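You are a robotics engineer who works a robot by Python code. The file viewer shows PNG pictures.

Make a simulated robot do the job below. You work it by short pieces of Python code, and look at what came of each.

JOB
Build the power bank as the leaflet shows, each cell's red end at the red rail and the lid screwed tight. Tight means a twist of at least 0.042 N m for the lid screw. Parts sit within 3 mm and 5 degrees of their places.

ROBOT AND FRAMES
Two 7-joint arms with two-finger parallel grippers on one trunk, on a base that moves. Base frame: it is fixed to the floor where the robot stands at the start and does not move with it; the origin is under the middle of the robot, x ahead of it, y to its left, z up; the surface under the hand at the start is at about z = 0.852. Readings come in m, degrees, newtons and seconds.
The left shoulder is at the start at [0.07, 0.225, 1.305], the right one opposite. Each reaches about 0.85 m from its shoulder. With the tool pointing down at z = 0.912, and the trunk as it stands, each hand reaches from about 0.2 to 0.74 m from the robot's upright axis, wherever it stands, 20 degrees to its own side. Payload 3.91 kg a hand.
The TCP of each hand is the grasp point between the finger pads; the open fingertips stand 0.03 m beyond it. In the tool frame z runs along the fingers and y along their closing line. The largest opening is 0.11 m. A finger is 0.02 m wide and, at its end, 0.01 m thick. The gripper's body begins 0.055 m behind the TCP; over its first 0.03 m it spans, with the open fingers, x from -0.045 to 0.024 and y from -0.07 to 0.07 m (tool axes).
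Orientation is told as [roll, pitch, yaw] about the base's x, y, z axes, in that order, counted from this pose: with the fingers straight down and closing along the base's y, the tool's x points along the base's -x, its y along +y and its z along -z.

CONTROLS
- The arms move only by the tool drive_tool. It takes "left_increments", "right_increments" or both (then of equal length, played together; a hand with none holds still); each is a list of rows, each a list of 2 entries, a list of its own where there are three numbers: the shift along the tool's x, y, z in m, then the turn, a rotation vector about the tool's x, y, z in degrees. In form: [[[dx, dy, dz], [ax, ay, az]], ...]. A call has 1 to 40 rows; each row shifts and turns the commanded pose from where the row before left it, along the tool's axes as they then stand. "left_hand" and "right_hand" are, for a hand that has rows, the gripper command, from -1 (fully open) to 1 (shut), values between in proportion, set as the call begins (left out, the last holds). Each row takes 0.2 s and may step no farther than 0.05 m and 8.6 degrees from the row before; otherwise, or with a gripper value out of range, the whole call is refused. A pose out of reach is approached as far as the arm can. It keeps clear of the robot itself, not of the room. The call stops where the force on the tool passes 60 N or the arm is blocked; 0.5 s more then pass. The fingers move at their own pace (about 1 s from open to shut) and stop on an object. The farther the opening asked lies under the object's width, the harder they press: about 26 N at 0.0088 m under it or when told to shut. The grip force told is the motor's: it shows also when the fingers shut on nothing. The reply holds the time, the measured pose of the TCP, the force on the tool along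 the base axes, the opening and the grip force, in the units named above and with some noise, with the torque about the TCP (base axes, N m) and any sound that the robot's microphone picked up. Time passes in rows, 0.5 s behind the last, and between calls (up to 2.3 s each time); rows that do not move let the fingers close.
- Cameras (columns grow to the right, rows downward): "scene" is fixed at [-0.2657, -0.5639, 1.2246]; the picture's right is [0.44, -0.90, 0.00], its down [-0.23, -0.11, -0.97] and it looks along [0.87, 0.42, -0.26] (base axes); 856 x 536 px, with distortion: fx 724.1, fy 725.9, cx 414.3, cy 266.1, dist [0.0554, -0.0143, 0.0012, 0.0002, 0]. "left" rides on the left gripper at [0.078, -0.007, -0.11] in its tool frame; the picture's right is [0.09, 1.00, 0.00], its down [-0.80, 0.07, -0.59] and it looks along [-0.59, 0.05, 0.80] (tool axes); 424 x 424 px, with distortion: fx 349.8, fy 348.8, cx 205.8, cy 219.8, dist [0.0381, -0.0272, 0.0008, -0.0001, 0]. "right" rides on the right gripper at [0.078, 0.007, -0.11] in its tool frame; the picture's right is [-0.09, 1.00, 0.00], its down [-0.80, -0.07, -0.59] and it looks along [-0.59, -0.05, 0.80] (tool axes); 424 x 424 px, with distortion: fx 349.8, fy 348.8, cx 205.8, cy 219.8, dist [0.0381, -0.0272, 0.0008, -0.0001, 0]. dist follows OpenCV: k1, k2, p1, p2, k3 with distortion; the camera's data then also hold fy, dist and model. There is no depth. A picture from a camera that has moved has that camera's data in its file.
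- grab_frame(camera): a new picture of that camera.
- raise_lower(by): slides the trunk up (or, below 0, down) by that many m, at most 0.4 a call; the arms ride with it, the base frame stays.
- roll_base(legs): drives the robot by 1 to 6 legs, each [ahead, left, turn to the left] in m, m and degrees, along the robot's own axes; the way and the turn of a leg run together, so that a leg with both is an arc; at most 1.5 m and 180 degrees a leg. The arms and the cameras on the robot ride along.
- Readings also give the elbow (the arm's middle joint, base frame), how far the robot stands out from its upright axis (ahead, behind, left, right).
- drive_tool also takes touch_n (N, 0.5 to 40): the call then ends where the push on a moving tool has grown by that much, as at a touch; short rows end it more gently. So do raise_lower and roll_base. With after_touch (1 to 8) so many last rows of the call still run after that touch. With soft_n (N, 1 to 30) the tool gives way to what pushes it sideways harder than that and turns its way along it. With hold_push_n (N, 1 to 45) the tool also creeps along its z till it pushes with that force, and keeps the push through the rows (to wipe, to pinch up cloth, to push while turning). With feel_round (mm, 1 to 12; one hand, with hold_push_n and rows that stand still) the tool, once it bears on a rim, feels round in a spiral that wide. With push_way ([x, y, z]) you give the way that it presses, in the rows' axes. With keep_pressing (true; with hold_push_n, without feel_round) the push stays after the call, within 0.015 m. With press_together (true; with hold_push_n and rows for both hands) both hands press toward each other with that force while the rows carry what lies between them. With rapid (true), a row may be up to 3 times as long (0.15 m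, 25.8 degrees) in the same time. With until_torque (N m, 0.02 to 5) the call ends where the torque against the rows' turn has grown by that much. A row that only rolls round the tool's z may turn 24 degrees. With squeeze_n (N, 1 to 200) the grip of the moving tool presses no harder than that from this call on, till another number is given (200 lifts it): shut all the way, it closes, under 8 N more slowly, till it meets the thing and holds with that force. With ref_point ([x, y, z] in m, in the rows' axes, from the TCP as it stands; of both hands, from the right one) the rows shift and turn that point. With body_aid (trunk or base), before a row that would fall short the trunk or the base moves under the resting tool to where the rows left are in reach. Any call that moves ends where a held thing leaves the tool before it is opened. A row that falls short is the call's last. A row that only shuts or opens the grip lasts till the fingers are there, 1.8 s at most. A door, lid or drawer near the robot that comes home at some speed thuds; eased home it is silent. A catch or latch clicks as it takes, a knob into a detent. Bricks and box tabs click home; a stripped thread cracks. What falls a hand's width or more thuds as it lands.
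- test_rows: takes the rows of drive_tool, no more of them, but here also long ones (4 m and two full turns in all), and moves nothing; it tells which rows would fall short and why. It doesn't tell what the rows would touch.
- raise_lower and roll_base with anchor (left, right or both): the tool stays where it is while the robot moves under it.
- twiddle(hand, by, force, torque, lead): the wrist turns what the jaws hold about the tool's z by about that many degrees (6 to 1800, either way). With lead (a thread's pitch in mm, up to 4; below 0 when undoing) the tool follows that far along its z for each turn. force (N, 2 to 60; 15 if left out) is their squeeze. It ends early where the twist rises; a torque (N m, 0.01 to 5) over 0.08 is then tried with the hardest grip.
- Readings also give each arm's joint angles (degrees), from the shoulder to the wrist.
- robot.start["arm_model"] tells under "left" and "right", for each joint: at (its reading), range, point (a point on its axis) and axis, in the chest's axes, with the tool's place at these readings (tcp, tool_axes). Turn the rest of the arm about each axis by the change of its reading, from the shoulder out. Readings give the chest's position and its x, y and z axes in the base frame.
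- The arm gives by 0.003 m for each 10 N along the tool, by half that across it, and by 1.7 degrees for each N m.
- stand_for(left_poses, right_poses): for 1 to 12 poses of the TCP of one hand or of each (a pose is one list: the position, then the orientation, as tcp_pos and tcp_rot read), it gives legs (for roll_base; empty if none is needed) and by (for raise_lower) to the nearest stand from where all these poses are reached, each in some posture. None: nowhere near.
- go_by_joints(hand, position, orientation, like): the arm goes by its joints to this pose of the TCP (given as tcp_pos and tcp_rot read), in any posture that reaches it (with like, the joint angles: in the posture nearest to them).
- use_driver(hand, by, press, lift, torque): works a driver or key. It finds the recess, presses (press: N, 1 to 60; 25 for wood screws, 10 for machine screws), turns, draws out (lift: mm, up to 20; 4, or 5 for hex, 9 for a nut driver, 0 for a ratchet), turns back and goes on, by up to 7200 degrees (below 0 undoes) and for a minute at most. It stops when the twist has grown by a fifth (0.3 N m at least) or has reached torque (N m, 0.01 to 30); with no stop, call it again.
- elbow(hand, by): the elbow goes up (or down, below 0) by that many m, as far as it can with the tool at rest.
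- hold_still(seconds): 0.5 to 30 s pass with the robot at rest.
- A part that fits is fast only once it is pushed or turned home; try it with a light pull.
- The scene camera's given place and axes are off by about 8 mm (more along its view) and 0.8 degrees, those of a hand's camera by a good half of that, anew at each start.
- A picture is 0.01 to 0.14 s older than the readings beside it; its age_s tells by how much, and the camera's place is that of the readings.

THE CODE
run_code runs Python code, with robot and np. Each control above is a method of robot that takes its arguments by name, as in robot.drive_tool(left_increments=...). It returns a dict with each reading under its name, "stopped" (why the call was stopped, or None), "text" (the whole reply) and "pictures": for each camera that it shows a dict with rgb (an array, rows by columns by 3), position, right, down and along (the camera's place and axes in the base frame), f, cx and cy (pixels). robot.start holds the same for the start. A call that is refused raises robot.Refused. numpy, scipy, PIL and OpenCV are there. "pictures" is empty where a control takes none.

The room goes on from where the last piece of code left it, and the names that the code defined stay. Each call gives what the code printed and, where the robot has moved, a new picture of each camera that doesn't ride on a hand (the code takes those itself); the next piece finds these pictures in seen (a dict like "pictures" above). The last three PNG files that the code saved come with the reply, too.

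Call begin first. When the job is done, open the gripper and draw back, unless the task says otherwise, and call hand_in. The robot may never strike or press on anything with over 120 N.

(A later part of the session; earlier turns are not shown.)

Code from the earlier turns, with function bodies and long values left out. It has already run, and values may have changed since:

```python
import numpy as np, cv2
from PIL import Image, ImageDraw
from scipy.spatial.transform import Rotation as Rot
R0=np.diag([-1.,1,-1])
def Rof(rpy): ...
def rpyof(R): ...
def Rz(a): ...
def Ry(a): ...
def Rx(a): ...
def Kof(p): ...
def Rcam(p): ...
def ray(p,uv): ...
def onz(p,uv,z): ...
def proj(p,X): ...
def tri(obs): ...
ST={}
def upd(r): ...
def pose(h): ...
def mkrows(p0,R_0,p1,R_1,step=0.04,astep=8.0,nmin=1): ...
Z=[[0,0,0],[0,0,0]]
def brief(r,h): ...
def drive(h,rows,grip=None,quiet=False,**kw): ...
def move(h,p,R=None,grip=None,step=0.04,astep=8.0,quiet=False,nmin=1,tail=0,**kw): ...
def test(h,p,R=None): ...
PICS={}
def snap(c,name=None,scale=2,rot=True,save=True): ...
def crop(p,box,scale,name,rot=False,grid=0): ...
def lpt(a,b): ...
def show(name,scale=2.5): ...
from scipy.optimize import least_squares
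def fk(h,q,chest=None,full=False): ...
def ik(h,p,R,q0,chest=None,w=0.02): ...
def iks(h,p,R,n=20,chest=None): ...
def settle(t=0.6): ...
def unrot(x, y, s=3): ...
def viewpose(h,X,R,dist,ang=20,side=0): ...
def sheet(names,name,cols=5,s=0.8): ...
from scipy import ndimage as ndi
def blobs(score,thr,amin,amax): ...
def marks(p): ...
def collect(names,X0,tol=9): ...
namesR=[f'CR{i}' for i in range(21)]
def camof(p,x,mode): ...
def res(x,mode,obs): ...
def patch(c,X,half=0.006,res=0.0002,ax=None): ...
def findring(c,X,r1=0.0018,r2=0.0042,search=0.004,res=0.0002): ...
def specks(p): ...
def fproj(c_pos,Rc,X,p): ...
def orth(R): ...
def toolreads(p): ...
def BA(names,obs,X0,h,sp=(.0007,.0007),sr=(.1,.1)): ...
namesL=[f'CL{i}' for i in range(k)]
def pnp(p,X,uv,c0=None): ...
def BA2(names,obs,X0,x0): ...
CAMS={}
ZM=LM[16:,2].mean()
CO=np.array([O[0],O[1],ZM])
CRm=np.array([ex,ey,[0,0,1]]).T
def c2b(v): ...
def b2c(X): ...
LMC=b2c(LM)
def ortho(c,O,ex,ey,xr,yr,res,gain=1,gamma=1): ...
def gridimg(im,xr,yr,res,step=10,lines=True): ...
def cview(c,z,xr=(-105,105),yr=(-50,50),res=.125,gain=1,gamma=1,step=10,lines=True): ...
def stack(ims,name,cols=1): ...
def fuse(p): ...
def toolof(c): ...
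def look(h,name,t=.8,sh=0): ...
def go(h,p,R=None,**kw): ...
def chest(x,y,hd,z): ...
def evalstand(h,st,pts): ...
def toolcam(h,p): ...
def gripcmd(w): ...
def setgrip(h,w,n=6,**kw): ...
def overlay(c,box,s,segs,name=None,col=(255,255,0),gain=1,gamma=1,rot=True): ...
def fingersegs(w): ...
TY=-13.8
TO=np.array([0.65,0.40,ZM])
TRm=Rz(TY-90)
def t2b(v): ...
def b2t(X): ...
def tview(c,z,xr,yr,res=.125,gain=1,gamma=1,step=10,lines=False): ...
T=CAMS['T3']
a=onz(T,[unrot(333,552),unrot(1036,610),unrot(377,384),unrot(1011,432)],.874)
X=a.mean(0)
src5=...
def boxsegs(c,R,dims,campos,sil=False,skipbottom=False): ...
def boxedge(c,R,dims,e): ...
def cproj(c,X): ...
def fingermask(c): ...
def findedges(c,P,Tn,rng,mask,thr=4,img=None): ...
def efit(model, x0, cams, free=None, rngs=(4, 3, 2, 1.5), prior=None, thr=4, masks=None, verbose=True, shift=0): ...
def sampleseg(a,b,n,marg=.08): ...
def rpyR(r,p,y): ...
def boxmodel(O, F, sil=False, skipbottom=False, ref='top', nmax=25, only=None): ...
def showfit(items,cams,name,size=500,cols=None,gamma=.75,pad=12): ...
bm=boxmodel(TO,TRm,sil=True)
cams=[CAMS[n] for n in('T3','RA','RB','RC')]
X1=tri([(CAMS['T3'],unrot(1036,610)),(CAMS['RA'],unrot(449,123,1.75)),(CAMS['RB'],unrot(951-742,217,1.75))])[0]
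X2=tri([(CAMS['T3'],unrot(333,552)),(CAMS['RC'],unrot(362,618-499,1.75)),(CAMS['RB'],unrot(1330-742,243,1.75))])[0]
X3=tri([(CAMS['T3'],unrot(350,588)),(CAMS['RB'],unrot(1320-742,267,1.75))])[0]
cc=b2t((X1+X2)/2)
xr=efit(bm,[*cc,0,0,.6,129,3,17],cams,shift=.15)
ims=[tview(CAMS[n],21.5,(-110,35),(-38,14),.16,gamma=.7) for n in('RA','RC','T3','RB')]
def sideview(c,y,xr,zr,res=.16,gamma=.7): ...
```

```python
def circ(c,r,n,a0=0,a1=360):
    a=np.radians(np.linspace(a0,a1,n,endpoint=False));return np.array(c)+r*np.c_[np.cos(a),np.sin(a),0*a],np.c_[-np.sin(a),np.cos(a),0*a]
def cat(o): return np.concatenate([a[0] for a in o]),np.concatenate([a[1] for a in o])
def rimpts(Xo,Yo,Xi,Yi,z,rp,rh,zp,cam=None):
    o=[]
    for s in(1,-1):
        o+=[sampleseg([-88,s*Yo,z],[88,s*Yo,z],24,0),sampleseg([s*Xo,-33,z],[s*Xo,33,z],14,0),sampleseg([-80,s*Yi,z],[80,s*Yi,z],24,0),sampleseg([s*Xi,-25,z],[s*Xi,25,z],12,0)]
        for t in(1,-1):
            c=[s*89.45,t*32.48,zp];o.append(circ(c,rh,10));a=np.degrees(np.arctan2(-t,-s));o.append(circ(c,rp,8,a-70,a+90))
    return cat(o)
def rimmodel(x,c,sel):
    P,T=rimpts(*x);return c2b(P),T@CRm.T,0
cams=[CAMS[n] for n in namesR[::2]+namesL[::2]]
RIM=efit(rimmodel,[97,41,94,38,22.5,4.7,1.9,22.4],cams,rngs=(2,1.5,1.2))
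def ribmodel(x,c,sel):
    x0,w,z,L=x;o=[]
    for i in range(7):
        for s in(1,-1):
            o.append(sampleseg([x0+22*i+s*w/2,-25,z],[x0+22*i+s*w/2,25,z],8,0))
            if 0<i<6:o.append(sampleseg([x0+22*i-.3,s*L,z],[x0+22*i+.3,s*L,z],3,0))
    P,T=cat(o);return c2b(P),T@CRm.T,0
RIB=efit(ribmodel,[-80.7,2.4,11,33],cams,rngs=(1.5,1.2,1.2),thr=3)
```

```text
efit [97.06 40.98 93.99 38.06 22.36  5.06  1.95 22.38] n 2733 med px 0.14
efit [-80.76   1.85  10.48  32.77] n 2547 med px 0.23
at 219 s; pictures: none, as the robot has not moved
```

```python
src6=r'''
CASE=[CO.copy(),CRm.copy()]
RIMP=rimpts(97.03,41.0,94,38.03,22.38,5.03,1.95,22.38)
def markpts():
    o=[]
    for i in range(6):
        x=-69.72+22*i
        for s in(1,-1):
            o.append(sampleseg([x-2.3,-21+s*.6,2],[x+2.3,-21+s*.6,2],3,0))
    return cat(o)
def framemodel(O,F,PT):
    def m(x,c,sel):
        R=F@rpyR(*x[3:6]);return O+F@x[:3]/1000+PT[0]@R.T/1000,PT[1]@R.T,0
    return m
def applyx(O,F,x): return O+F@np.array(x[:3])/1000,F@rpyR(*x[3:6])
def casefit(c,mask=None,rngs=(6,4,2.5,1.5,1.2),verbose=False,PT=None,update=True,usemarks=True):
    O,F=CASE;PT=PT or RIMP;m=fingermask(c) if mask is None else mask|fingermask(c)
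    x0=np.zeros(6)
    if usemarks:
        red,wh,dk=marks(c);X=O+LMC[:12]@F.T/1000;uv=cproj(c,X);ids=[];pts=[]
        for i in range(12):
            b=red if i<6 else wh
            if len(b):
                d=np.linalg.norm(b[:,:2]-uv[i],axis=1);j=d.argmin();u=np.round(b[j,:2]).astype(int)
                if d[j]<10 and not m[max(0,u[1]-5):u[1]+6,max(0,u[0]-7):u[0]+8].any(): ids.append(i);pts.append(b[j,:2])
        if len(ids)>=3:
            def f(x):
                O2,F2=applyx(O,F,x);return np.r_[((cproj(c,O2+LMC[ids]@F2.T/1000)-pts)/.15).ravel(),x/np.array([3,3,.7,.07,.07,1])]
            x0=least_squares(f,x0,loss='cauchy',f_scale=2).x;O,F=applyx(O,F,np.r_[x0[:3],0,0,x0[5]]);rngs=(2,1.5,1.2)
    x=efit(framemodel(O,F,PT),np.zeros(6),[c],rngs=rngs,prior=[3,3,.7,.05,.05,1],masks=[m],verbose=False)
    O2,F2=applyx(O,F,x)
    if verbose: print('case',b2c(O2).round(2),Rot.from_matrix(CRm.T@F2).as_euler('xyz',degrees=True).round(2),'n',efit.n,'med',round(efit.med,2),'vs marks',x.round(2) if x0.any() else None)
    if update: CASE[:]=[np.array([O2[0],O2[1],.7*CASE[0][2]+.3*O2[2]]),Rz(np.degrees(np.arctan2(F2[1,0],F2[0,0])))]
    return O2,F2
def toolin(c,fr):
    P,Rt=toolof(c);return fr[1].T@(P-fr[0])*1000,fr[1].T@Rt
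def pr(t,lab=''): print(lab,t[0].round(2),rpyof(t[1]).round(2))
def relrows(cur,des,step=20,astep=6,nmin=1):
    return mkrows(cur[0]/1000,cur[1],np.array(des[0],float)/1000,des[1],step/1000,astep,nmin)
def inframe(fr,p,rpy): return fr[0]+fr[1]@np.array(p,float)/1000,fr[1]@Rof(rpy)
'''
open('h6.py','w').write(src6);exec(src6)
go('left',[0.6,0.2,1.0],Rof([0,0,-180]),quiet=True,step=.03)
go('left',*inframe(CASE,[-14.7,20,110],[0,0,0]),step=.03)
c=look('left','K0');fr=casefit(c,verbose=True);cur=toolin(c,fr);pr(cur)
for des in([-14.7,35,70],[-14.7,35,60],[-14.7,35.5,60],[-14.2,35.5,60],[-14.2,35.,60],[-14.7,-35,60]):
    drive('left',relrows(cur,(des,Rof([0,0,0]))),quiet=True)
    c=look('left','K1');fr=casefit(c,verbose=True);cur=toolin(c,fr);pr(cur,str(des))
showfit([(framemodel(*fr,RIMP),np.zeros(6))],[c],'a',900)
```

```text
left p=[ 0.5062 -0.0715  0.961 ] rot=[-0.1, 0.1, -81.2] F=[0.2, -0.3, -0.8] T=[-0.01, -0.01, 0.0] open=0.1094 gf=0.0 j=[66.0, 33.2, -94.6, 94.1, -73.0, -21.3, 102.8]
case [-0.63 -0.56  0.66] [-0.02 -0.01 -0.07] n 120 med 0.12 vs marks [-0.27  0.1   0.15 -0.02 -0.01 -0.01]
 [-15.3   20.44 109.35] [-0.04  0.08  0.28]
case [-0.91  0.16  0.21] [-0.   -0.01 -0.05] n 66 med 0.12 vs marks [-0.    0.07  0.07 -0.   -0.01 -0.04]
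[-14.7, 35, 70] [-15.01  34.76  70.3 ] [ 0.27 -0.29 -0.18]
case [-1.04  0.24  0.46] [-0.   -0.   -0.12] n 60 med 0.1 vs marks [ 0.    0.08  0.17 -0.   -0.   -0.03]
[-14.7, 35, 60] [-14.08  34.35  60.25] [ 0.11  0.37 -0.17]
case [-0.38  0.29 -0.02] [-0.   -0.   -0.01] n 61 med 0.11 vs marks [-0.    0.11  0.23 -0.   -0.   -0.03]
[-14.7, 35.5, 60] [-14.29  35.33  59.58] [-0.33 -0.23  0.32]
case [-0.29  0.5   0.57] [-0.   -0.01 -0.09] n 62 med 0.12 vs marks [-0.    0.09  0.09 -0.   -0.01 -0.02]
[-14.2, 35.5, 60] [-14.03  35.87  60.04] [ 0.18 -0.08 -0.15]
case [-0.68 -0.18 -0.06] [-0.   -0.01 -0.11] n 59 med 0.12 vs marks [-0.    0.07 -0.03 -0.   -0.01 -0.02]
[-14.2, 35.0, 60] [-14.53  35.36  59.45] [ 0.21 -0.06 -0.16]
case [0.45 0.04 0.56] [ 0.   -0.   -0.09] n 73 med 0.13 vs marks [ 0.07  0.05 -0.19  0.   -0.   -0.06]
[-14.7, -35, 60] [-15.05 -33.69  61.28] [-0.13 -0.04  0.31]
at 236 s; pictures: scene, a.png
```

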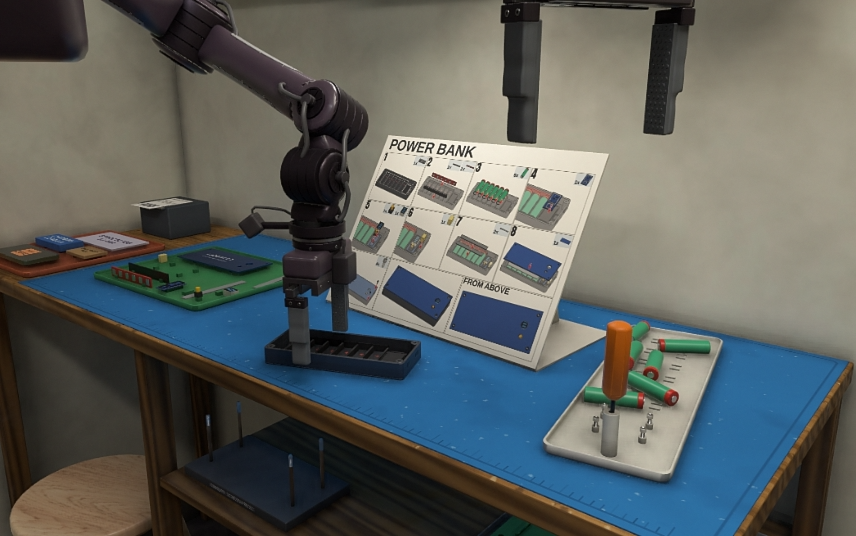

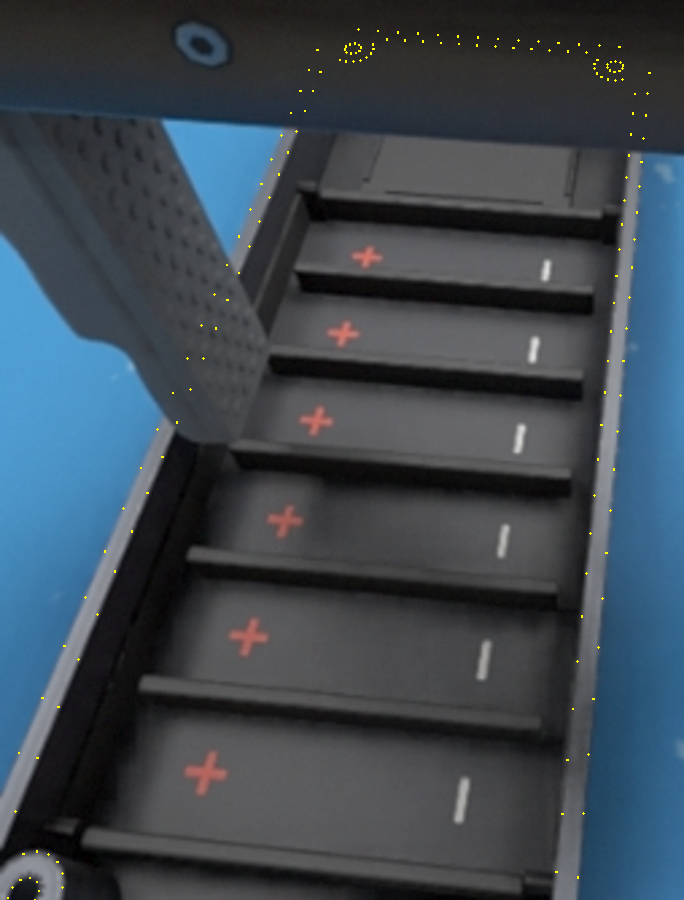

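```python
def where(h='left',t=.6,lab=''):
    c=look(h,'K1',t);fr=casefit(c);cur=toolin(c,fr);print(lab,cur[0].round(2),rpyof(cur[1]).round(2),ST[h+'_joint angles'],ST['chest position']);return cur
where(lab='start')
for i in range(2): where(lab='hold')
for i in range(4):
    drive('left',[Z],quiet=True);where(lab='zero')
for d in([0,.0003,0],[0,.0003,0],[0,.0003,0],[0,-.0003,0],[0,-.0003,0],[0,0,.002],[0,0,.002],[0,0,-.004],[.0005,0,0],[.0005,0,0],[-.001,0,0]):
    drive('left',[[d,[0,0,0]]],quiet=True);where(lab=str(d))
```

```text
start [-15.04 -33.65  61.3 ] [-0.13 -0.04  0.32] [60.6, 27.4, -98.1, 91.9, -67.9, -26.5, 105.4] [0.0956, 0.0731, 1.413]
hold [-15.02 -33.68  61.27] [-0.13 -0.03  0.31] [60.6, 27.4, -98.1, 91.9, -67.9, -26.5, 105.4] [0.0956, 0.0731, 1.413]
hold [-15.   -33.66  61.27] [-0.13 -0.04  0.31] [60.6, 27.4, -98.1, 91.9, -67.9, -26.5, 105.4] [0.0956, 0.0731, 1.413]
zero [-15.03 -33.68  61.28] [-0.13 -0.04  0.31] [60.6, 27.4, -98.1, 91.9, -67.9, -26.5, 105.4] [0.0956, 0.0731, 1.413]
zero [-15.05 -33.66  61.25] [-0.13 -0.04  0.31] [60.6, 27.4, -98.1, 91.9, -67.9, -26.5, 105.4] [0.0956, 0.0731, 1.413]
zero [-15.04 -33.66  61.26] [-0.13 -0.04  0.31] [60.6, 27.4, -98.1, 91.9, -67.9, -26.5, 105.4] [0.0956, 0.0731, 1.413]
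zero [-15.04 -33.66  61.26] [-0.13 -0.04  0.31] [60.6, 27.4, -98.1, 91.9, -67.9, -26.5, 105.4] [0.0956, 0.0731, 1.413]
[0, 0.0003, 0] [-15.61 -34.15  60.69] [-0.17 -0.03  0.32] [60.5, 27.4, -98.2, 91.9, -67.8, -26.6, 105.4] [0.0956, 0.0731, 1.413]
[0, 0.0003, 0] [-15.6  -34.12  60.72] [-0.17 -0.03  0.32] [60.5, 27.4, -98.2, 91.9, -67.8, -26.6, 105.4] [0.0956, 0.0731, 1.413]
[0, 0.0003, 0] [-15.41 -33.33  61.14] [-0.18 -0.05  0.32] [60.6, 27.5, -98.1, 91.9, -67.9, -26.6, 105.3] [0.0956, 0.0731, 1.413]
[0, -0.0003, 0] [-16.01 -33.85  60.71] [-0.23  0.    0.36] [60.5, 27.4, -98.2, 92.0, -67.8, -26.6, 105.4] [0.0956, 0.0731, 1.413]
[0, -0.0003, 0] [-15.37 -34.32  60.36] [-0.2  -0.08  0.31] [60.4, 27.3, -98.2, 91.8, -67.8, -26.7, 105.3] [0.0956, 0.0731, 1.413]
[0, 0, 0.002] [-15.89 -34.82  58.73] [-0.2  -0.01  0.33] [60.3, 27.3, -98.3, 91.7, -67.5, -26.8, 105.2] [0.0956, 0.0731, 1.413]
[0, 0, 0.002] [-15.82 -34.08  57.15] [-0.22 -0.    0.32] [60.2, 27.3, -98.3, 91.4, -67.3, -26.8, 104.9] [0.0956, 0.0731, 1.413]
[0, 0, -0.004] [-15.32 -34.24  60.58] [-0.22  0.02  0.35] [60.4, 27.3, -98.1, 91.9, -67.9, -26.7, 105.3] [0.0956, 0.0731, 1.413]
[0.0005, 0, 0] [-15.96 -34.8   60.93] [-0.14 -0.04  0.34] [60.4, 27.4, -98.1, 92.1, -67.9, -26.8, 105.5] [0.0956, 0.0731, 1.413]
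[0.0005, 0, 0] [-15.97 -34.8   60.94] [-0.14 -0.04  0.34] [60.4, 27.4, -98.1, 92.1, -67.9, -26.8, 105.5] [0.0956, 0.0731, 1.413]
[-0.001, 0, 0] [-15.48 -35.04  60.38] [-0.18 -0.03  0.34] [60.3, 27.3, -98.1, 91.9, -67.8, -26.8, 105.4] [0.0956, 0.0731, 1.413]
at 253 s; pictures: scene
```

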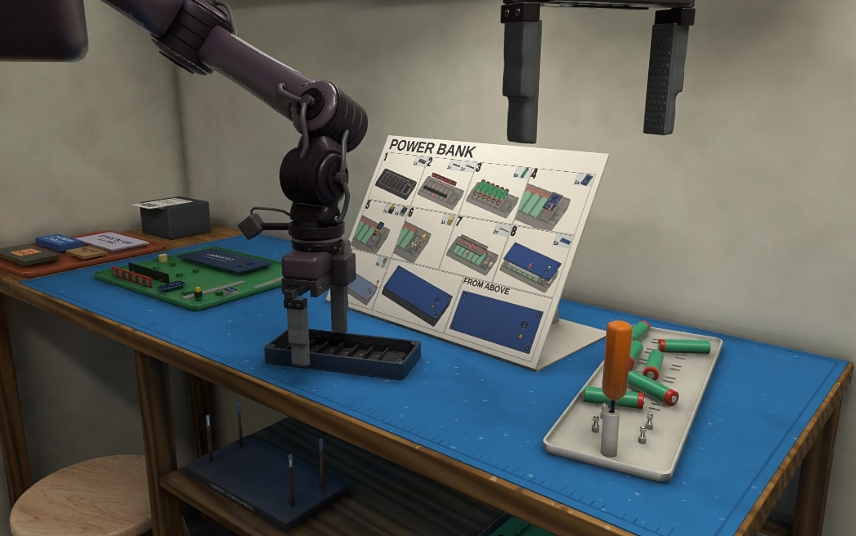

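```python
for by in(.005,.005,-.005,-.005,.02,-.02,.001,-.001):
    r=upd(robot.raise_lower(by=by));where(lab=str(by))
r=upd(robot.raise_lower(by=-.004,touch_n=3));where(lab='touch -4')
r=upd(robot.raise_lower(by=.004));where(lab='4')
for d in([0,0,-.005],[0,0,-.005],[0,0,.005],[0,0,.005]):
    drive('left',[[d,[0,0,0]]],quiet=True,touch_n=5);where(lab='touch'+str(d))
```

```text
0.005 [-15.39 -34.33  65.65] [-0.21 -0.07  0.33] [60.4, 27.3, -98.0, 91.8, -67.9, -26.7, 105.3] [0.0957, 0.0737, 1.4185]
0.005 [-14.78 -34.62  70.31] [-0.17 -0.06  0.32] [60.7, 27.2, -98.6, 91.8, -67.6, -26.4, 105.5] [0.0953, 0.0732, 1.4239]
-0.005 [-14.85 -35.    65.64] [-0.15 -0.04  0.33] [60.6, 27.1, -98.4, 91.8, -67.8, -26.6, 105.5] [0.0973, 0.0722, 1.417]
-0.005 [-15.14 -34.87  60.09] [-0.15 -0.05  0.33] [60.4, 27.1, -98.5, 91.6, -67.5, -26.6, 105.3] [0.0957, 0.0726, 1.4146]
0.02 [-15.26 -35.02  80.3 ] [-0.18 -0.03  0.32] [60.7, 27.2, -98.6, 91.8, -67.6, -26.5, 105.6] [0.0957, 0.0721, 1.4334]
-0.02 [-14.83 -34.72  60.08] [-0.15 -0.11  0.3 ] [60.2, 27.0, -98.4, 91.2, -67.2, -26.7, 104.9] [0.0946, 0.0722, 1.4159]
0.001 [-14.45 -34.89  61.64] [-0.23 -0.07  0.32] [60.3, 27.0, -98.3, 91.4, -67.5, -26.7, 105.1] [0.0946, 0.0722, 1.4159]
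-0.001 [-14.7  -34.7   60.41] [-0.18 -0.01  0.33] [60.2, 27.0, -98.4, 91.2, -67.3, -26.7, 104.9] [0.0946, 0.0723, 1.4159]
touch -4 [-14.69 -34.2   56.38] [-0.16 -0.03  0.33] [60.3, 27.0, -98.6, 91.2, -67.1, -26.6, 104.9] [0.0953, 0.0732, 1.414]
4 [-14.78 -35.    60.79] [-0.19 -0.13  0.3 ] [60.6, 27.2, -98.3, 91.9, -67.9, -26.6, 105.6] [0.0953, 0.0732, 1.414]
touch[0, 0, -0.005] [-15.26 -34.51  65.67] [-0.24 -0.07  0.32] [60.9, 27.5, -97.9, 92.7, -68.6, -26.5, 106.1] [0.0953, 0.0732, 1.414]
touch[0, 0, -0.005] [-15.38 -34.49  69.93] [-0.17  0.01  0.33] [61.2, 27.8, -97.6, 93.4, -69.3, -26.4, 106.7] [0.0953, 0.0732, 1.414]
touch[0, 0, 0.005] [-14.54 -34.8   65.36] [-0.21 -0.01  0.34] [60.8, 27.4, -97.8, 92.5, -68.7, -26.5, 106.1] [0.0953, 0.0732, 1.414]
touch[0, 0, 0.005] [-14.42 -35.19  60.82] [-0.19 -0.03  0.32] [60.4, 27.1, -98.0, 91.8, -68.0, -26.7, 105.5] [0.0953, 0.0732, 1.414]
at 271 s; pictures: scene
```

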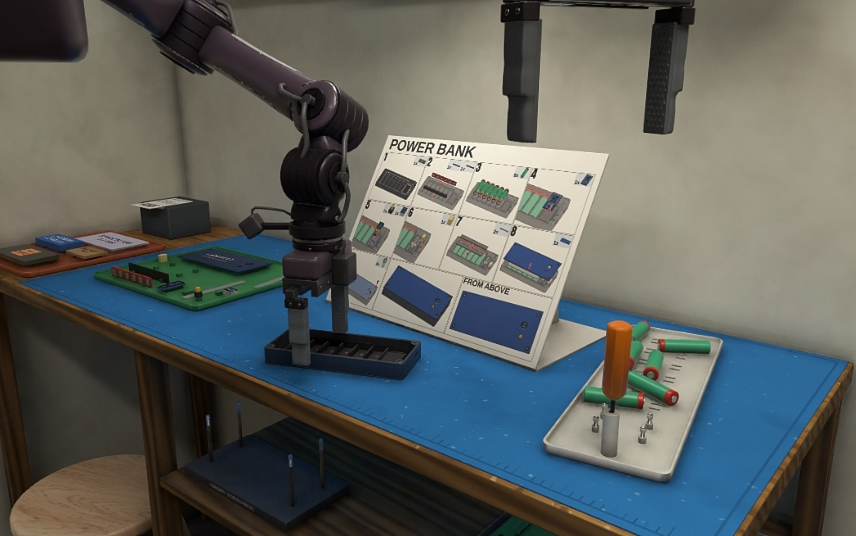

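```python
for i in range(4):
    drive('left',[[[0,0,-.01],[0,0,0]]],quiet=True);where(lab='up')
    drive('left',[[[0,0,.01],[0,0,0]]],quiet=True);where(lab='   dn')
for i in range(4):
    drive('left',[[[0,0,-.001],[0,0,0]]]*10,quiet=True);where(lab='slow up')
    drive('left',[[[0,0,.001],[0,0,0]]]*10,quiet=True);where(lab='   slow dn')
for i in range(8):
    drive('left',[[[0,0,-.0003],[0,0,0]]],quiet=True);where(lab='tiny')
```

```text
up [-15.09 -34.61  70.96] [-0.21 -0.04  0.34] [61.1, 27.8, -97.3, 93.4, -69.6, -26.5, 106.7] [0.0953, 0.0732, 1.414]
   dn [-15.05 -35.15  60.42] [-0.15 -0.04  0.32] [60.2, 27.3, -97.8, 91.9, -68.1, -26.9, 105.4] [0.0953, 0.0732, 1.414]
up [-14.67 -34.6   69.87] [-0.18 -0.    0.34] [60.9, 27.7, -97.1, 93.2, -69.5, -26.6, 106.5] [0.0953, 0.0732, 1.414]
   dn [-15.24 -34.39  59.58] [-0.2  -0.09  0.32] [60.0, 27.3, -97.6, 91.7, -68.0, -27.0, 105.0] [0.0953, 0.0732, 1.414]
up [-15.69 -34.33  70.14] [-0.21 -0.02  0.33] [60.7, 27.9, -96.9, 93.4, -69.7, -26.8, 106.4] [0.0953, 0.0732, 1.414]
   dn [-15.61 -34.44  60.93] [-0.19 -0.04  0.32] [59.9, 27.5, -97.3, 91.9, -68.3, -27.1, 105.1] [0.0953, 0.0731, 1.414]
up [-15.27 -33.29  70.77] [-0.19 -0.03  0.34] [60.6, 28.0, -96.6, 93.3, -69.9, -26.8, 106.2] [0.0953, 0.0732, 1.414]
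   dn [-15.15 -33.79  60.25] [-0.23  0.03  0.35] [59.7, 27.5, -97.1, 91.7, -68.3, -27.2, 104.8] [0.0953, 0.0732, 1.414]
slow up [-14.86 -34.37  69.58] [-0.21 -0.    0.34] [61.2, 27.6, -97.7, 93.0, -69.0, -26.4, 106.5] [0.0963, 0.0733, 1.414]
   slow dn [-14.26 -34.6   60.09] [-0.22  0.02  0.36] [60.3, 27.1, -98.2, 91.5, -67.7, -26.7, 105.2] [0.0963, 0.0733, 1.414]
slow up [-14.84 -34.6   69.92] [-0.24  0.01  0.33] [61.0, 27.6, -97.5, 93.1, -69.2, -26.5, 106.4] [0.0963, 0.0733, 1.414]
   slow dn [-14.53 -34.33  60.54] [-0.16 -0.06  0.31] [60.2, 27.2, -97.9, 91.5, -67.9, -26.8, 105.1] [0.0963, 0.0733, 1.414]
slow up [-14.38 -33.88  70.49] [-0.26  0.02  0.33] [60.9, 27.7, -97.2, 93.0, -69.4, -26.6, 106.3] [0.0963, 0.0733, 1.414]
   slow dn [-14.41 -33.3   61.22] [-0.23  0.02  0.37] [60.1, 27.3, -97.6, 91.5, -68.1, -26.8, 105.0] [0.0963, 0.0733, 1.414]
slow up [-14.42 -34.32  70.21] [-0.22  0.02  0.34] [60.7, 27.7, -96.9, 93.0, -69.5, -26.7, 106.2] [0.0963, 0.0733, 1.414]
   slow dn [-14.62 -34.58  60.88] [-0.27 -0.02  0.34] [59.8, 27.2, -97.4, 91.6, -68.1, -27.1, 105.0] [0.0963, 0.0733, 1.414]
tiny [-14.56 -34.53  60.92] [-0.26 -0.02  0.35] [59.8, 27.3, -97.4, 91.6, -68.1, -27.1, 105.0] [0.0963, 0.0733, 1.414]
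tiny [-14.58 -34.53  60.9 ] [-0.26 -0.02  0.34] [59.8, 27.3, -97.4, 91.6, -68.1, -27.1, 105.0] [0.0963, 0.0733, 1.414]
tiny [-14.39 -33.76  61.22] [-0.18  0.    0.36] [59.9, 27.3, -97.3, 91.5, -68.2, -27.0, 104.9] [0.0963, 0.0733, 1.414]
tiny [-14.   -33.95  61.59] [-0.18  0.01  0.34] [59.9, 27.3, -97.3, 91.5, -68.3, -27.0, 105.0] [0.0963, 0.0732, 1.414]
tiny [-14.44 -34.36  62.12] [-0.24  0.05  0.37] [59.9, 27.3, -97.3, 91.7, -68.4, -27.0, 105.1] [0.0963, 0.0733, 1.414]
tiny [-14.5  -34.38  62.11] [-0.24  0.05  0.36] [59.9, 27.3, -97.3, 91.7, -68.4, -27.0, 105.1] [0.0963, 0.0733, 1.414]
tiny [-14.44 -34.4   62.14] [-0.24  0.05  0.37] [59.9, 27.3, -97.3, 91.7, -68.4, -27.0, 105.1] [0.0963, 0.0733, 1.414]
tiny [-14.   -34.58  62.63] [-0.24  0.    0.35] [60.0, 27.2, -97.2, 91.7, -68.4, -27.0, 105.2] [0.0963, 0.0733, 1.414]
at 311 s; pictures: scene
```

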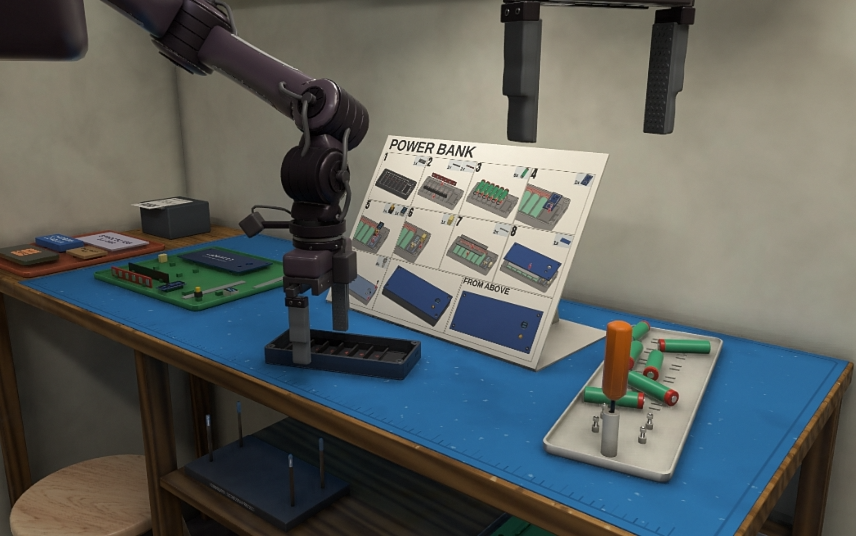

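```python
def casecam(c,fr):
    q=dict(c);q['position']=CO+CRm@fr[1].T@(c['position']-fr[0]);q['right'],q['down'],q['along']=(CRm@fr[1].T@Rcam(c)).T;return q
def caselook(h,name,**kw):
    c=look(h,name);fr=casefit(c,**kw);CAMS[name+'c']=casecam(c,fr);return CAMS[name+'c']
def camat(h,X,R,dist,ang=15): return viewpose(h,X,R,dist,ang)
ims=[]
for k,(X,yaw,tilt) in enumerate([((50,35,11),90,0),((-80,35,11),90,0),((-80,-35,11),-90,0),((50,-35,11),-90,0)]):
    R=CASE[1]@Rof([0,0,yaw if yaw<0 else yaw])
    p=viewpose('left',c2b(X),R,.168,ang=17)
    if k==0: 
        R=CASE[1]@Rof([0,0,60]);p=viewpose('left',c2b(X),R,.168,ang=17)
    if k==1:
        R=CASE[1]@Rof([0,0,60]);p=viewpose('left',c2b(X),R,.168,ang=17)
    print(b2c(p))
    go('left',p,R,quiet=True,step=.025)
    c=caselook('left',f'E{k}',verbose=True);print(b2c(c['position']))
    ims.append(cview(c,11,(X[0]-14,X[0]+14),(X[1]-11,X[1]+11),.04,gain=1.6,gamma=.6,step=2,lines=False))
stack(ims,'a',2)
```

```text
[58.4353 63.4954 61.6592]
case [-1.36  0.03  0.46] [ 0.    0.   -0.02] n 85 med 0.11 vs marks [0.1  0.02 0.13 0.   0.   0.05]
[ 26.1036 -11.644  174.139 ]
[-71.61    63.5088  61.6592]
case [-1.5   0.33 -0.01] [-0.   -0.    0.09] n 56 med 0.16 vs marks [-0.12  0.17 -0.23 -0.   -0.    0.02]
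[-103.2233  -12.0216  172.0232]
[-72.9539 -63.8703  61.6592]
case [-0.33  0.24 -0.35] [ 0.   -0.   -0.04] n 69 med 0.18 vs marks [-0.07 -0.12 -0.36  0.   -0.   -0.05]
[-82.2036  18.5337 170.1336]
[ 56.9816 -63.886   61.6592]
case [0.33 0.69 0.35] [ 0.    0.   -0.01] n 72 med 0.16 vs marks [ 0.08 -0.09 -0.26  0.    0.   -0.02]
[ 46.0761  15.5752 173.2739]
at 324 s; pictures: scene, a.png
```

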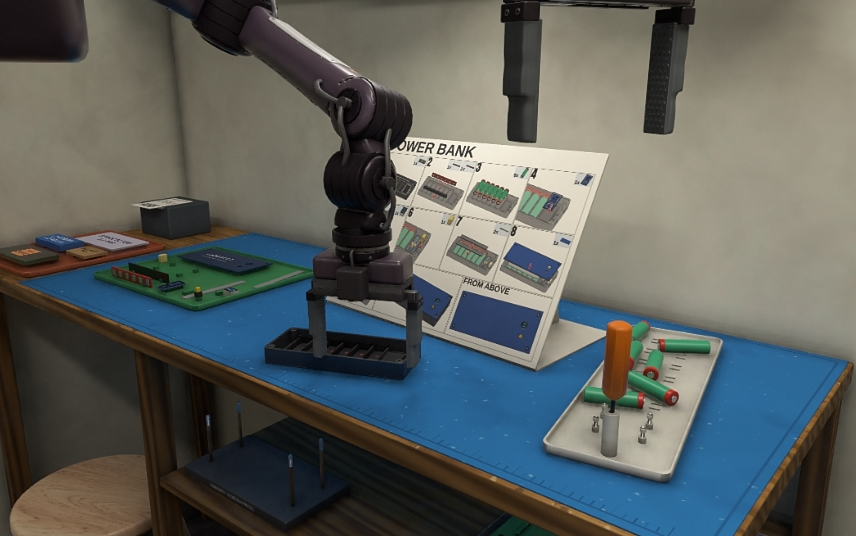

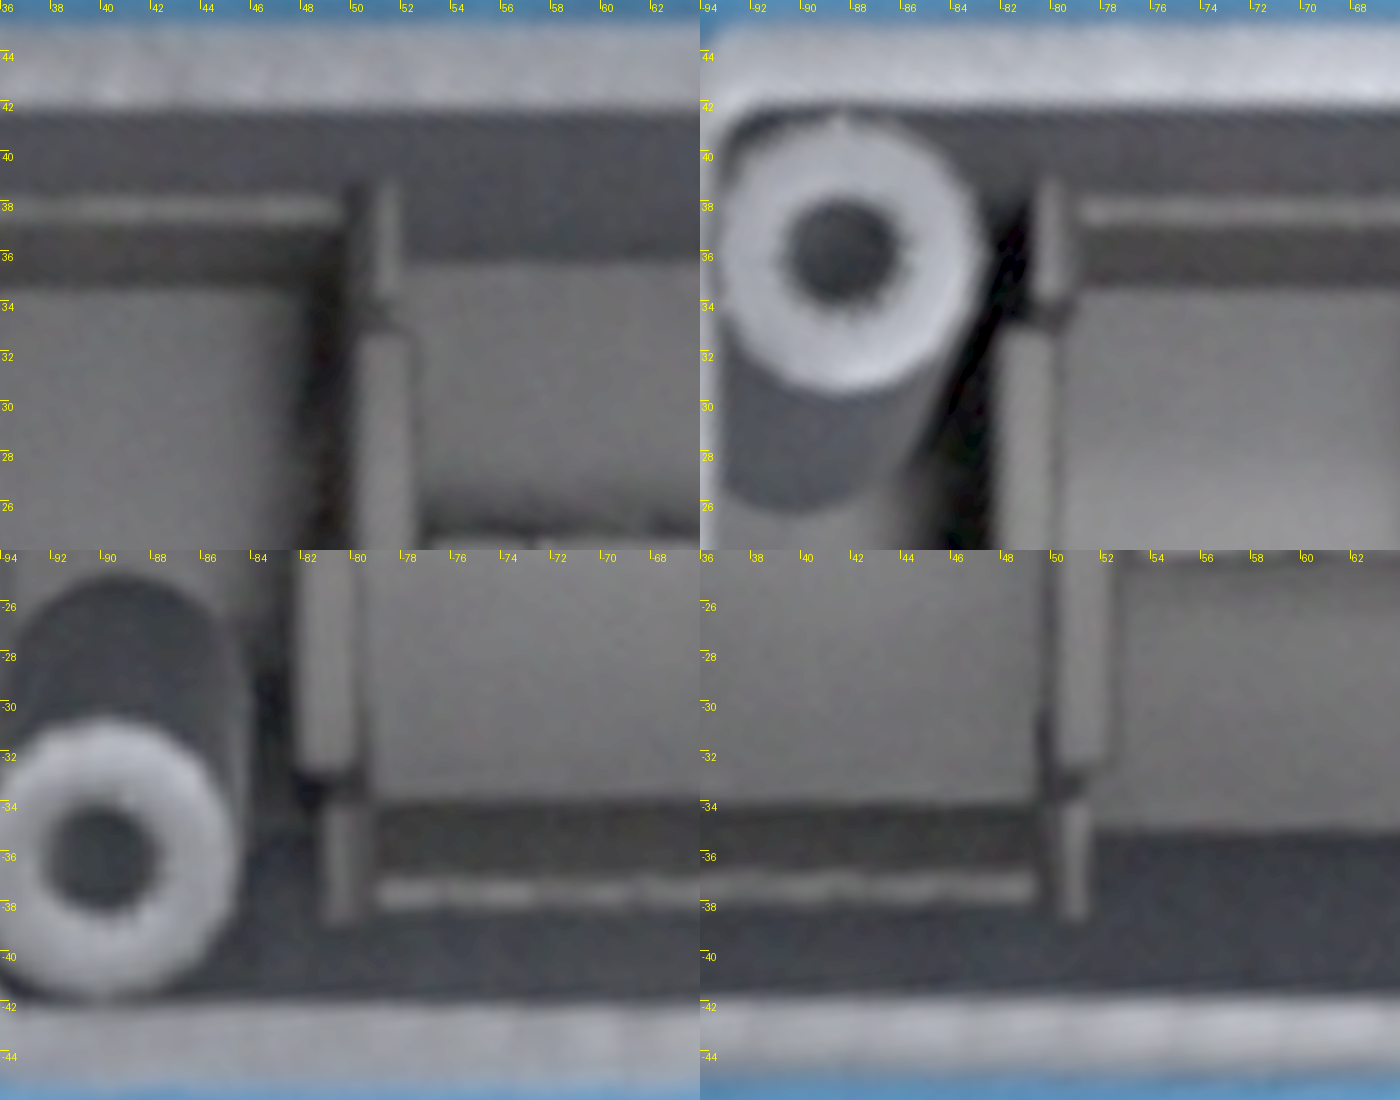

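```python
src7=r'''
class Servo:
    def __init__(s,h,meas): s.h=h;s.meas=meas;s.est=None;s.n=0
    def see(s,show=True):
        cur=s.meas();s.cur=cur
        if s.est is None: s.est=(cur[0].copy(),cur[1].copy());s.n=1
        else:
            s.n=min(s.n+1,5);k=1/s.n
            if np.linalg.norm(cur[0]-s.est[0])>2.5: print('JUMP');s.n=1;k=1
            s.est=(s.est[0]+k*(cur[0]-s.est[0]),Rot.from_rotvec(k*Rot.from_matrix(cur[1]@s.est[1].T).as_rotvec()).as_matrix()@s.est[1])
        if show: print('seen',cur[0].round(2),rpyof(cur[1]).round(2),'est',s.est[0].round(2),rpyof(s.est[1]).round(2))
        return cur
    def to(s,p,R=None,step=10,nmin=1,quiet=True,tail=0,**kw):
        R=s.est[1] if R is None else R;p=np.array(p,float)
        r=drive(s.h,relrows(s.est,(p,R),step,5,nmin)+[Z]*tail,quiet=quiet,**kw)
        s.est=(p,R)
        if r.get('stopped'): s.est=None
        return r
    def path(s,ps,R):
        for p in ps:
            if s.est is None: s.see()
            s.to(p,R);s.see()
topedges=lambda e:e[3]==2 and e[4]==1
def trayobj(h,x0,free,name='K1',only=topedges,sil=False,rngs=(4,2.5,1.5,1.2),prior=None,O=None,F=None,thr=4):
    O=TO if O is None else O;F=TRm if F is None else F
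    m=boxmodel(O,F,sil=sil,only=only);st={'x':np.array(x0,float)}
    def meas():
        c=look(h,name);x=efit(m,st['x'],[c],free=free,rngs=rngs,prior=prior or [3,3,.5,.1,.1,2,.5,.3,.3],verbose=False,thr=thr)
        meas.x=x;meas.c=c;meas.m=m;print('  obj',x.round(2),'n',efit.n,'med',round(efit.med,2))
        st['x'][[0,1,5]]=x[[0,1,5]]
        return toolin(c,applyx(O,F,x))
    return meas
def fz(h,t=.6):
    r=settle(t);return np.array(r[h+'_mean force'])
'''
open('h7.py','w').write(src7);exec(src7)
go('left',c2b([0,20,130]),CASE[1]@Rof([0,0,-20]),quiet=True)
xb=np.array([-37.3,4.4,21.6,0,0,.6,128,2.8,18])
fr=applyx(TO,TRm,xb)
go('left',*inframe(fr,[-6,0,80],[0,0,0]),grip=gripcmd(.03),step=.03)
go('left',*inframe(fr,[-6,0,48],[0,0,0]),step=.02)
mb=trayobj('left',xb,[0,1,5,7]);sv=Servo('left',mb);sv.see()
showfit([(mb.m,mb.x)],[mb.c],'a',800,pad=40)
```

```text
left p=[0.6644 0.4426 0.9527] rot=[-0.7, 0.1, -102.9] F=[0.3, 0.2, 0.4] T=[-0.01, -0.02, 0.01] open=0.0304 gf=0.1 j=[58.8, 94.2, -103.9, 79.6, -46.1, 9.5, 11.5]
left p=[0.6629 0.4379 0.922 ] rot=[0.1, -0.1, -103.4] F=[-0.3, -0.5, -0.7] T=[-0.01, 0.0, 0.01] open=0.0304 gf=0.1 j=[55.5, 90.2, -106.4, 76.8, -39.6, 10.4, 13.5]
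  obj [-37.55   4.1   21.6    0.     0.     0.66 128.     3.47  18.  ] n 57 med 0.13
seen [-3.59 -1.51 47.85] [ 0.02 -0.05 -0.27] est [-3.59 -1.51 47.85] [ 0.02 -0.05 -0.27]
at 333 s; pictures: scene, a.png
```

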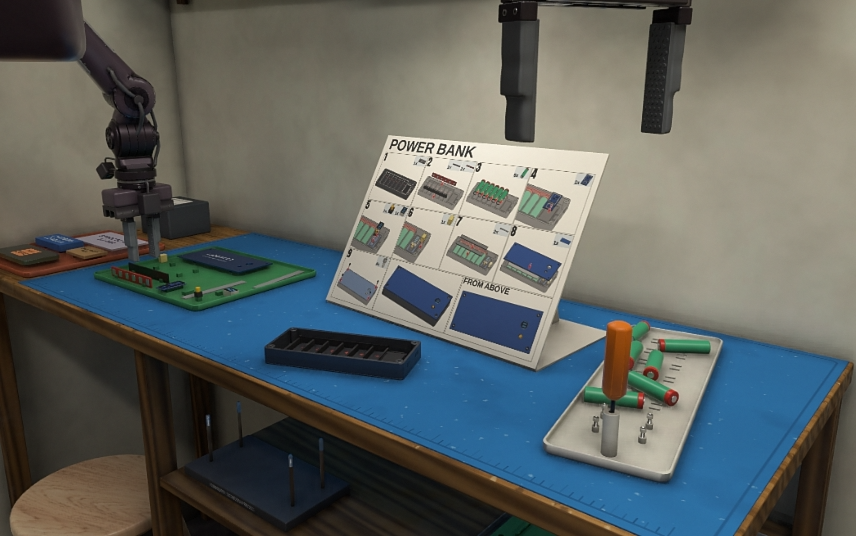

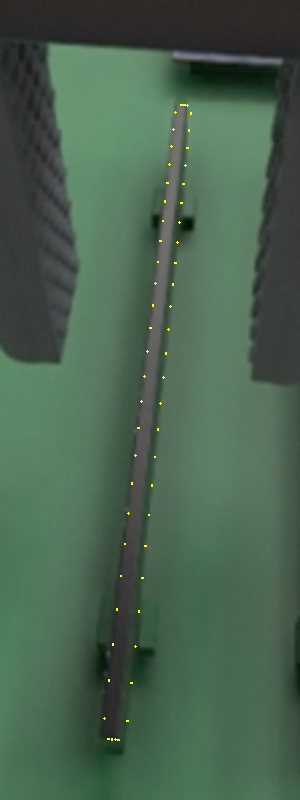

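```python
xb=np.array([-37.4,4.4,21.6,0,0,.6,128,2.6,18])
mb=trayobj('left',xb,[0,1,2,5,7],only=None,sil=True,prior=[3,3,1,.1,.1,2,.5,.3,.3]);sv=Servo('left',mb);sv.see()
sv.path([[-4,0,44],[-4,0,40],[-4,0,36]],Rof([0,0,0]))
showfit([(mb.m,mb.x)],[mb.c],'a',900,pad=40)
```

```text
obj [-37.49   4.62  21.43   0.     0.     0.59 128.     2.5   18.  ] n 77 med 0.1
seen [-3.67 -1.98 48.02] [ 0.02 -0.05 -0.19] est [-3.67 -1.98 48.02] [ 0.02 -0.05 -0.19]
  obj [-37.67   4.81  21.89   0.     0.     0.61 128.     2.55  18.  ] n 72 med 0.1
seen [-3.65 -0.04 44.42] [ 0.02 -0.1  -0.18] est [-3.82 -0.02 44.21] [ 0.01 -0.05 -0.09]
  obj [-37.3    4.39  21.33   0.     0.     0.55 128.     1.41  18.  ] n 71 med 0.17
seen [-4.34  0.05 40.73] [ 0.01 -0.15 -0.19] est [-4.11  0.02 40.24] [ 0.   -0.05 -0.06]
  obj [-37.64   5.01  21.34   0.     0.     0.58 128.     2.58  18.  ] n 69 med 0.14
seen [-4.1   1.09 36.42] [ 0.04 -0.1  -0.19] est [-4.02  0.27 36.1 ] [ 0.01 -0.02 -0.05]
at 338 s; pictures: scene, a.png
```

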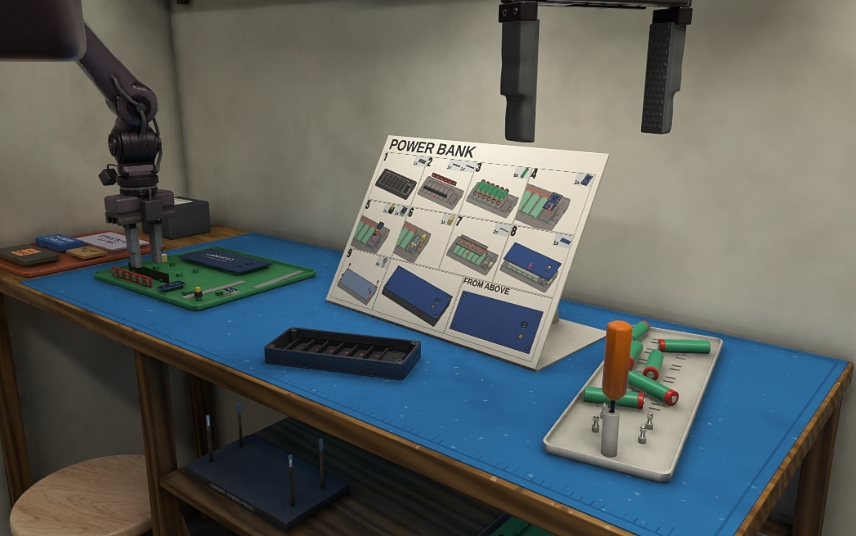

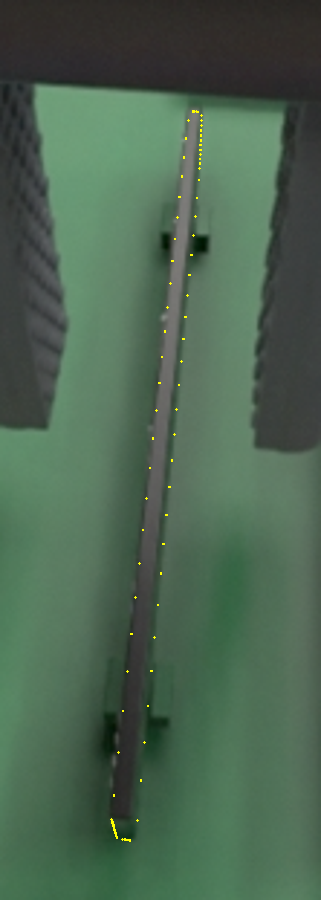

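```python
xb=np.array([-37.5,4.7,21.5,0,0,.6,128,2.5,18])
mb=trayobj('left',xb,[0,1,5],only=None,sil=True,rngs=(2.5,1.5,1.2));sv.meas=mb
setgrip('left',.016,n=3,quiet=True)
sv.to([-4,0,26],Rof([0,0,0]),step=4,touch_n=4);sv.see()
xpre=mb.x.copy();tpre=sv.cur
r=setgrip('left',None,n=5);print(fz('left'))
snap('left','H0',save=False)
r=drive('left',[[[0,0,-.003],[0,0,0]]]*4+[[[0,0,-.01],[0,0,0]]]*3)
c=look('left','H1');show('H1',2.5)
```

```text
obj [-37.74   4.71  21.5    0.     0.     0.55 128.     2.5   18.  ] n 59 med 0.2
seen [-4.81  0.61 26.64] [ 0.39  0.16 -0.16] est [-4.16  0.12 26.13] [ 0.08  0.03 -0.03]
left p=[0.6663 0.4395 0.8998] rot=[0.1, 0.2, -103.1] F=[-1.2, 0.0, -0.1] T=[-0.02, 0.07, 0.02] open=0.0024 gf=25.8 j=[53.0, 86.4, -107.7, 72.8, -36.0, 11.5, 15.3]
[-1.16  0.21  0.33]
left p=[0.6664 0.439  0.9427] rot=[0.2, 0.2, -103.1] F=[-0.6, 0.0, -0.5] T=[-0.01, 0.02, 0.01] open=0.002 gf=26.1 j=[56.2, 92.8, -103.3, 78.9, -43.4, 9.4, 12.4]
at 346 s; pictures: scene, H1.png
```

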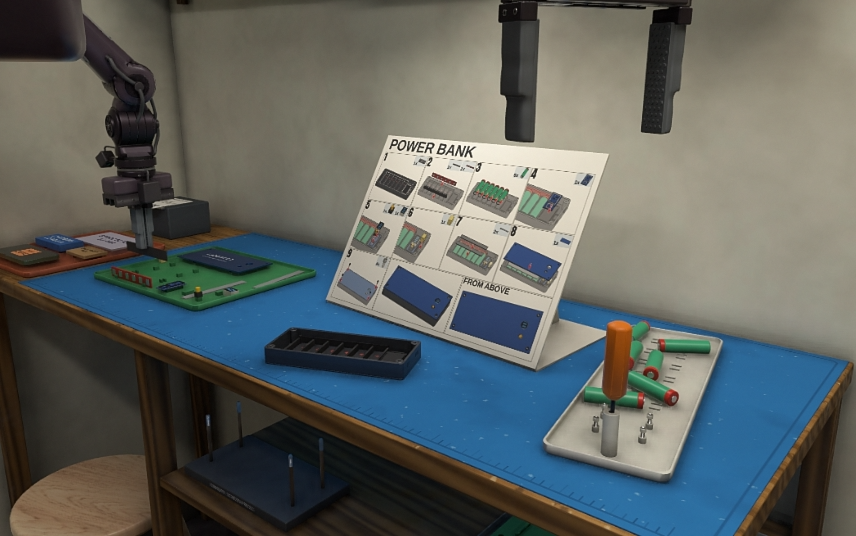

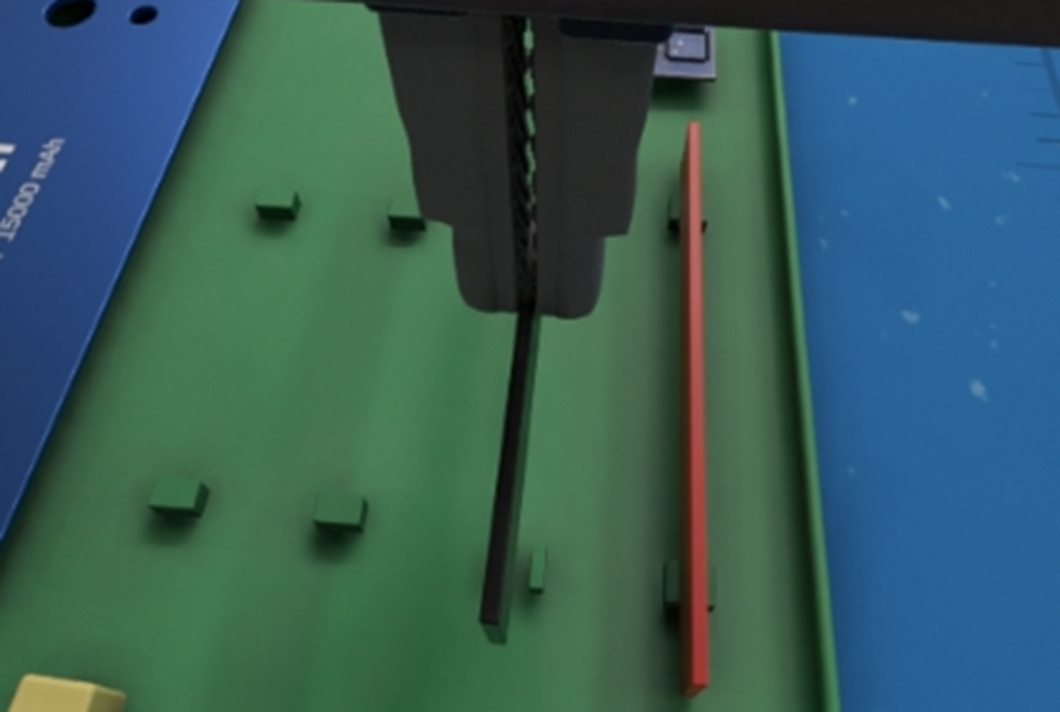

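```python
go('left',[0.6,0.3,0.96],Rof([0,0,-95]),step=.02,quiet=True)
go('left',[0.53,0.09,0.95],CASE[1]@Rof([0,0,0]),step=.02)
c=look('left','H2');tc=toolcam('left',c)
hm=boxmodel(np.zeros(3),R0,sil=False)
xh=efit(hm,[4.8,0,-26.6,0,0,0,128,2.5,18],[tc],free=[0,1,3,5,8],rngs=(3,2,1.5,1.2),prior=[2,1,.5,3,.5,1,.1,.1,1])
showfit([(hm,xh)],[tc],'a',1000,pad=15)
```

```text
left p=[0.5266 0.0902 0.9503] rot=[0.1, 0.2, -81.6] F=[-0.4, -0.2, 0.4] T=[-0.01, -0.01, -0.01] open=0.002 gf=25.8 j=[61.9, 63.0, -98.2, 111.7, -62.5, -23.7, 87.7]
efit [  4.66   0.19 -26.6   -1.22   0.    -0.01 128.     2.5   17.08] n 64 med px 0.27
at 352 s; pictures: scene, a.png
```

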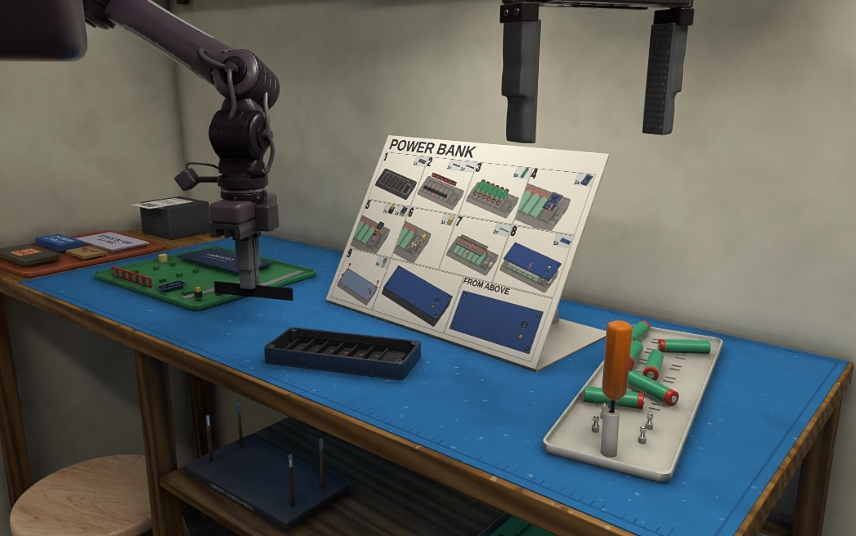

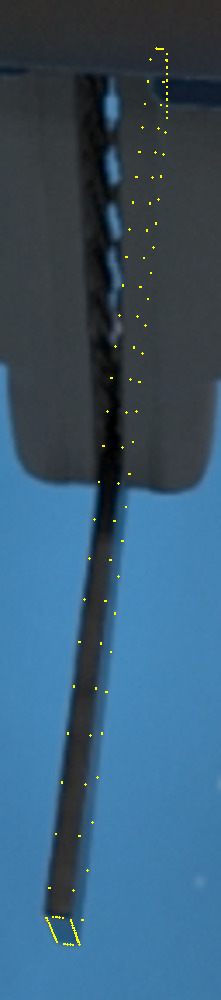

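```python
def heldmask(h,x,dil=7):
    tc=toolcam(h,PICS['H2'] if h=='left' else PICS['C1']);R=R0@rpyR(*x[3:6])
    P=np.array([[a*x[6]/2,b*x[7]/2,-c*x[8]] for a in(1,-1) for b in(1,-1) for c in(0,1)])@R.T/1000+R0@np.array(x[:3])/1000
    m=np.zeros((424,424),np.uint8);cv2.fillConvexPoly(m,cv2.convexHull(np.round(cproj(tc,P)).astype(np.int32)),1)
    return cv2.dilate(m,np.ones((dil,dil)))>0
def casemeas(h,mask=None,**kw):
    def meas():
        c=look(h,'K1');fr=casefit(c,mask=mask,**kw);meas.c=c;meas.fr=fr;meas.cc=casecam(c,fr)
        print('  case',b2c(fr[0]).round(1),round(np.degrees(np.arctan2(*(CRm.T@fr[1])[[1,0],0])),2),'n',efit.n,'med',round(efit.med,2),'F',ST[h+'_mean force'],end=' ')
        return toolin(c,fr)
    return meas
I3=Rof([0,0,0])
go('left',*inframe(CASE,[-19.4,-35.2,90],[0,0,0]),step=.02,quiet=True)
sv=Servo('left',casemeas('left',heldmask('left',xh)))
sv.path([[-19.4,-35.2,z] for z in(80,75,70,64,60)],I3)
show('K1',2.5)
```

```text
case [-0.5  0.2  0.2] -0.07 n 78 med 0.09 F [0.16, -0.18, -0.06] seen [-18.38 -33.28  89.49] [ 0.19 -0.18 -0.12] est [-18.38 -33.28  89.49] [ 0.19 -0.18 -0.12]
  case [-1.2  0.2  0.2] -0.0 n 81 med 0.11 F [0.43, 0.07, -0.09] seen [-19.2  -35.28  80.24] [ 0.19 -0.13  0.35] est [-19.3  -35.24  80.12] [ 0.1  -0.06  0.17]
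  case [-0.1 -0.5  0.1] -0.02 n 74 med 0.13 F [-0.08, -0.12, -0.24] seen [-19.75 -35.72  75.6 ] [ 0.17 -0.09  0.37] est [-19.52 -35.37  75.2 ] [ 0.06 -0.03  0.12]
  case [-1.6 -0.5 -0.2] -0.04 n 72 med 0.14 F [-0.27, 0.06, 0.24] seen [-19.35 -35.48  70.59] [-0.13 -0.03  0.02] est [-19.39 -35.27  70.15] [-0.03 -0.01  0.01]
  case [-0.4  0.9  0.3] 0.01 n 73 med 0.13 F [-0.14, -0.01, 0.18] seen [-19.91 -35.22  64.94] [-0.01  0.06 -0.07] est [-19.5  -35.2   64.19] [-0.    0.01 -0.01]
  case [-0.7  0.2  1. ] 0.01 n 68 med 0.13 F [0.01, -0.05, -0.06] seen [-19.17 -35.32  60.47] [ 0.02  0.07 -0.05] est [-19.35 -35.22  60.09] [ 0.    0.01 -0.01]
at 364 s; pictures: scene, K1.png
```

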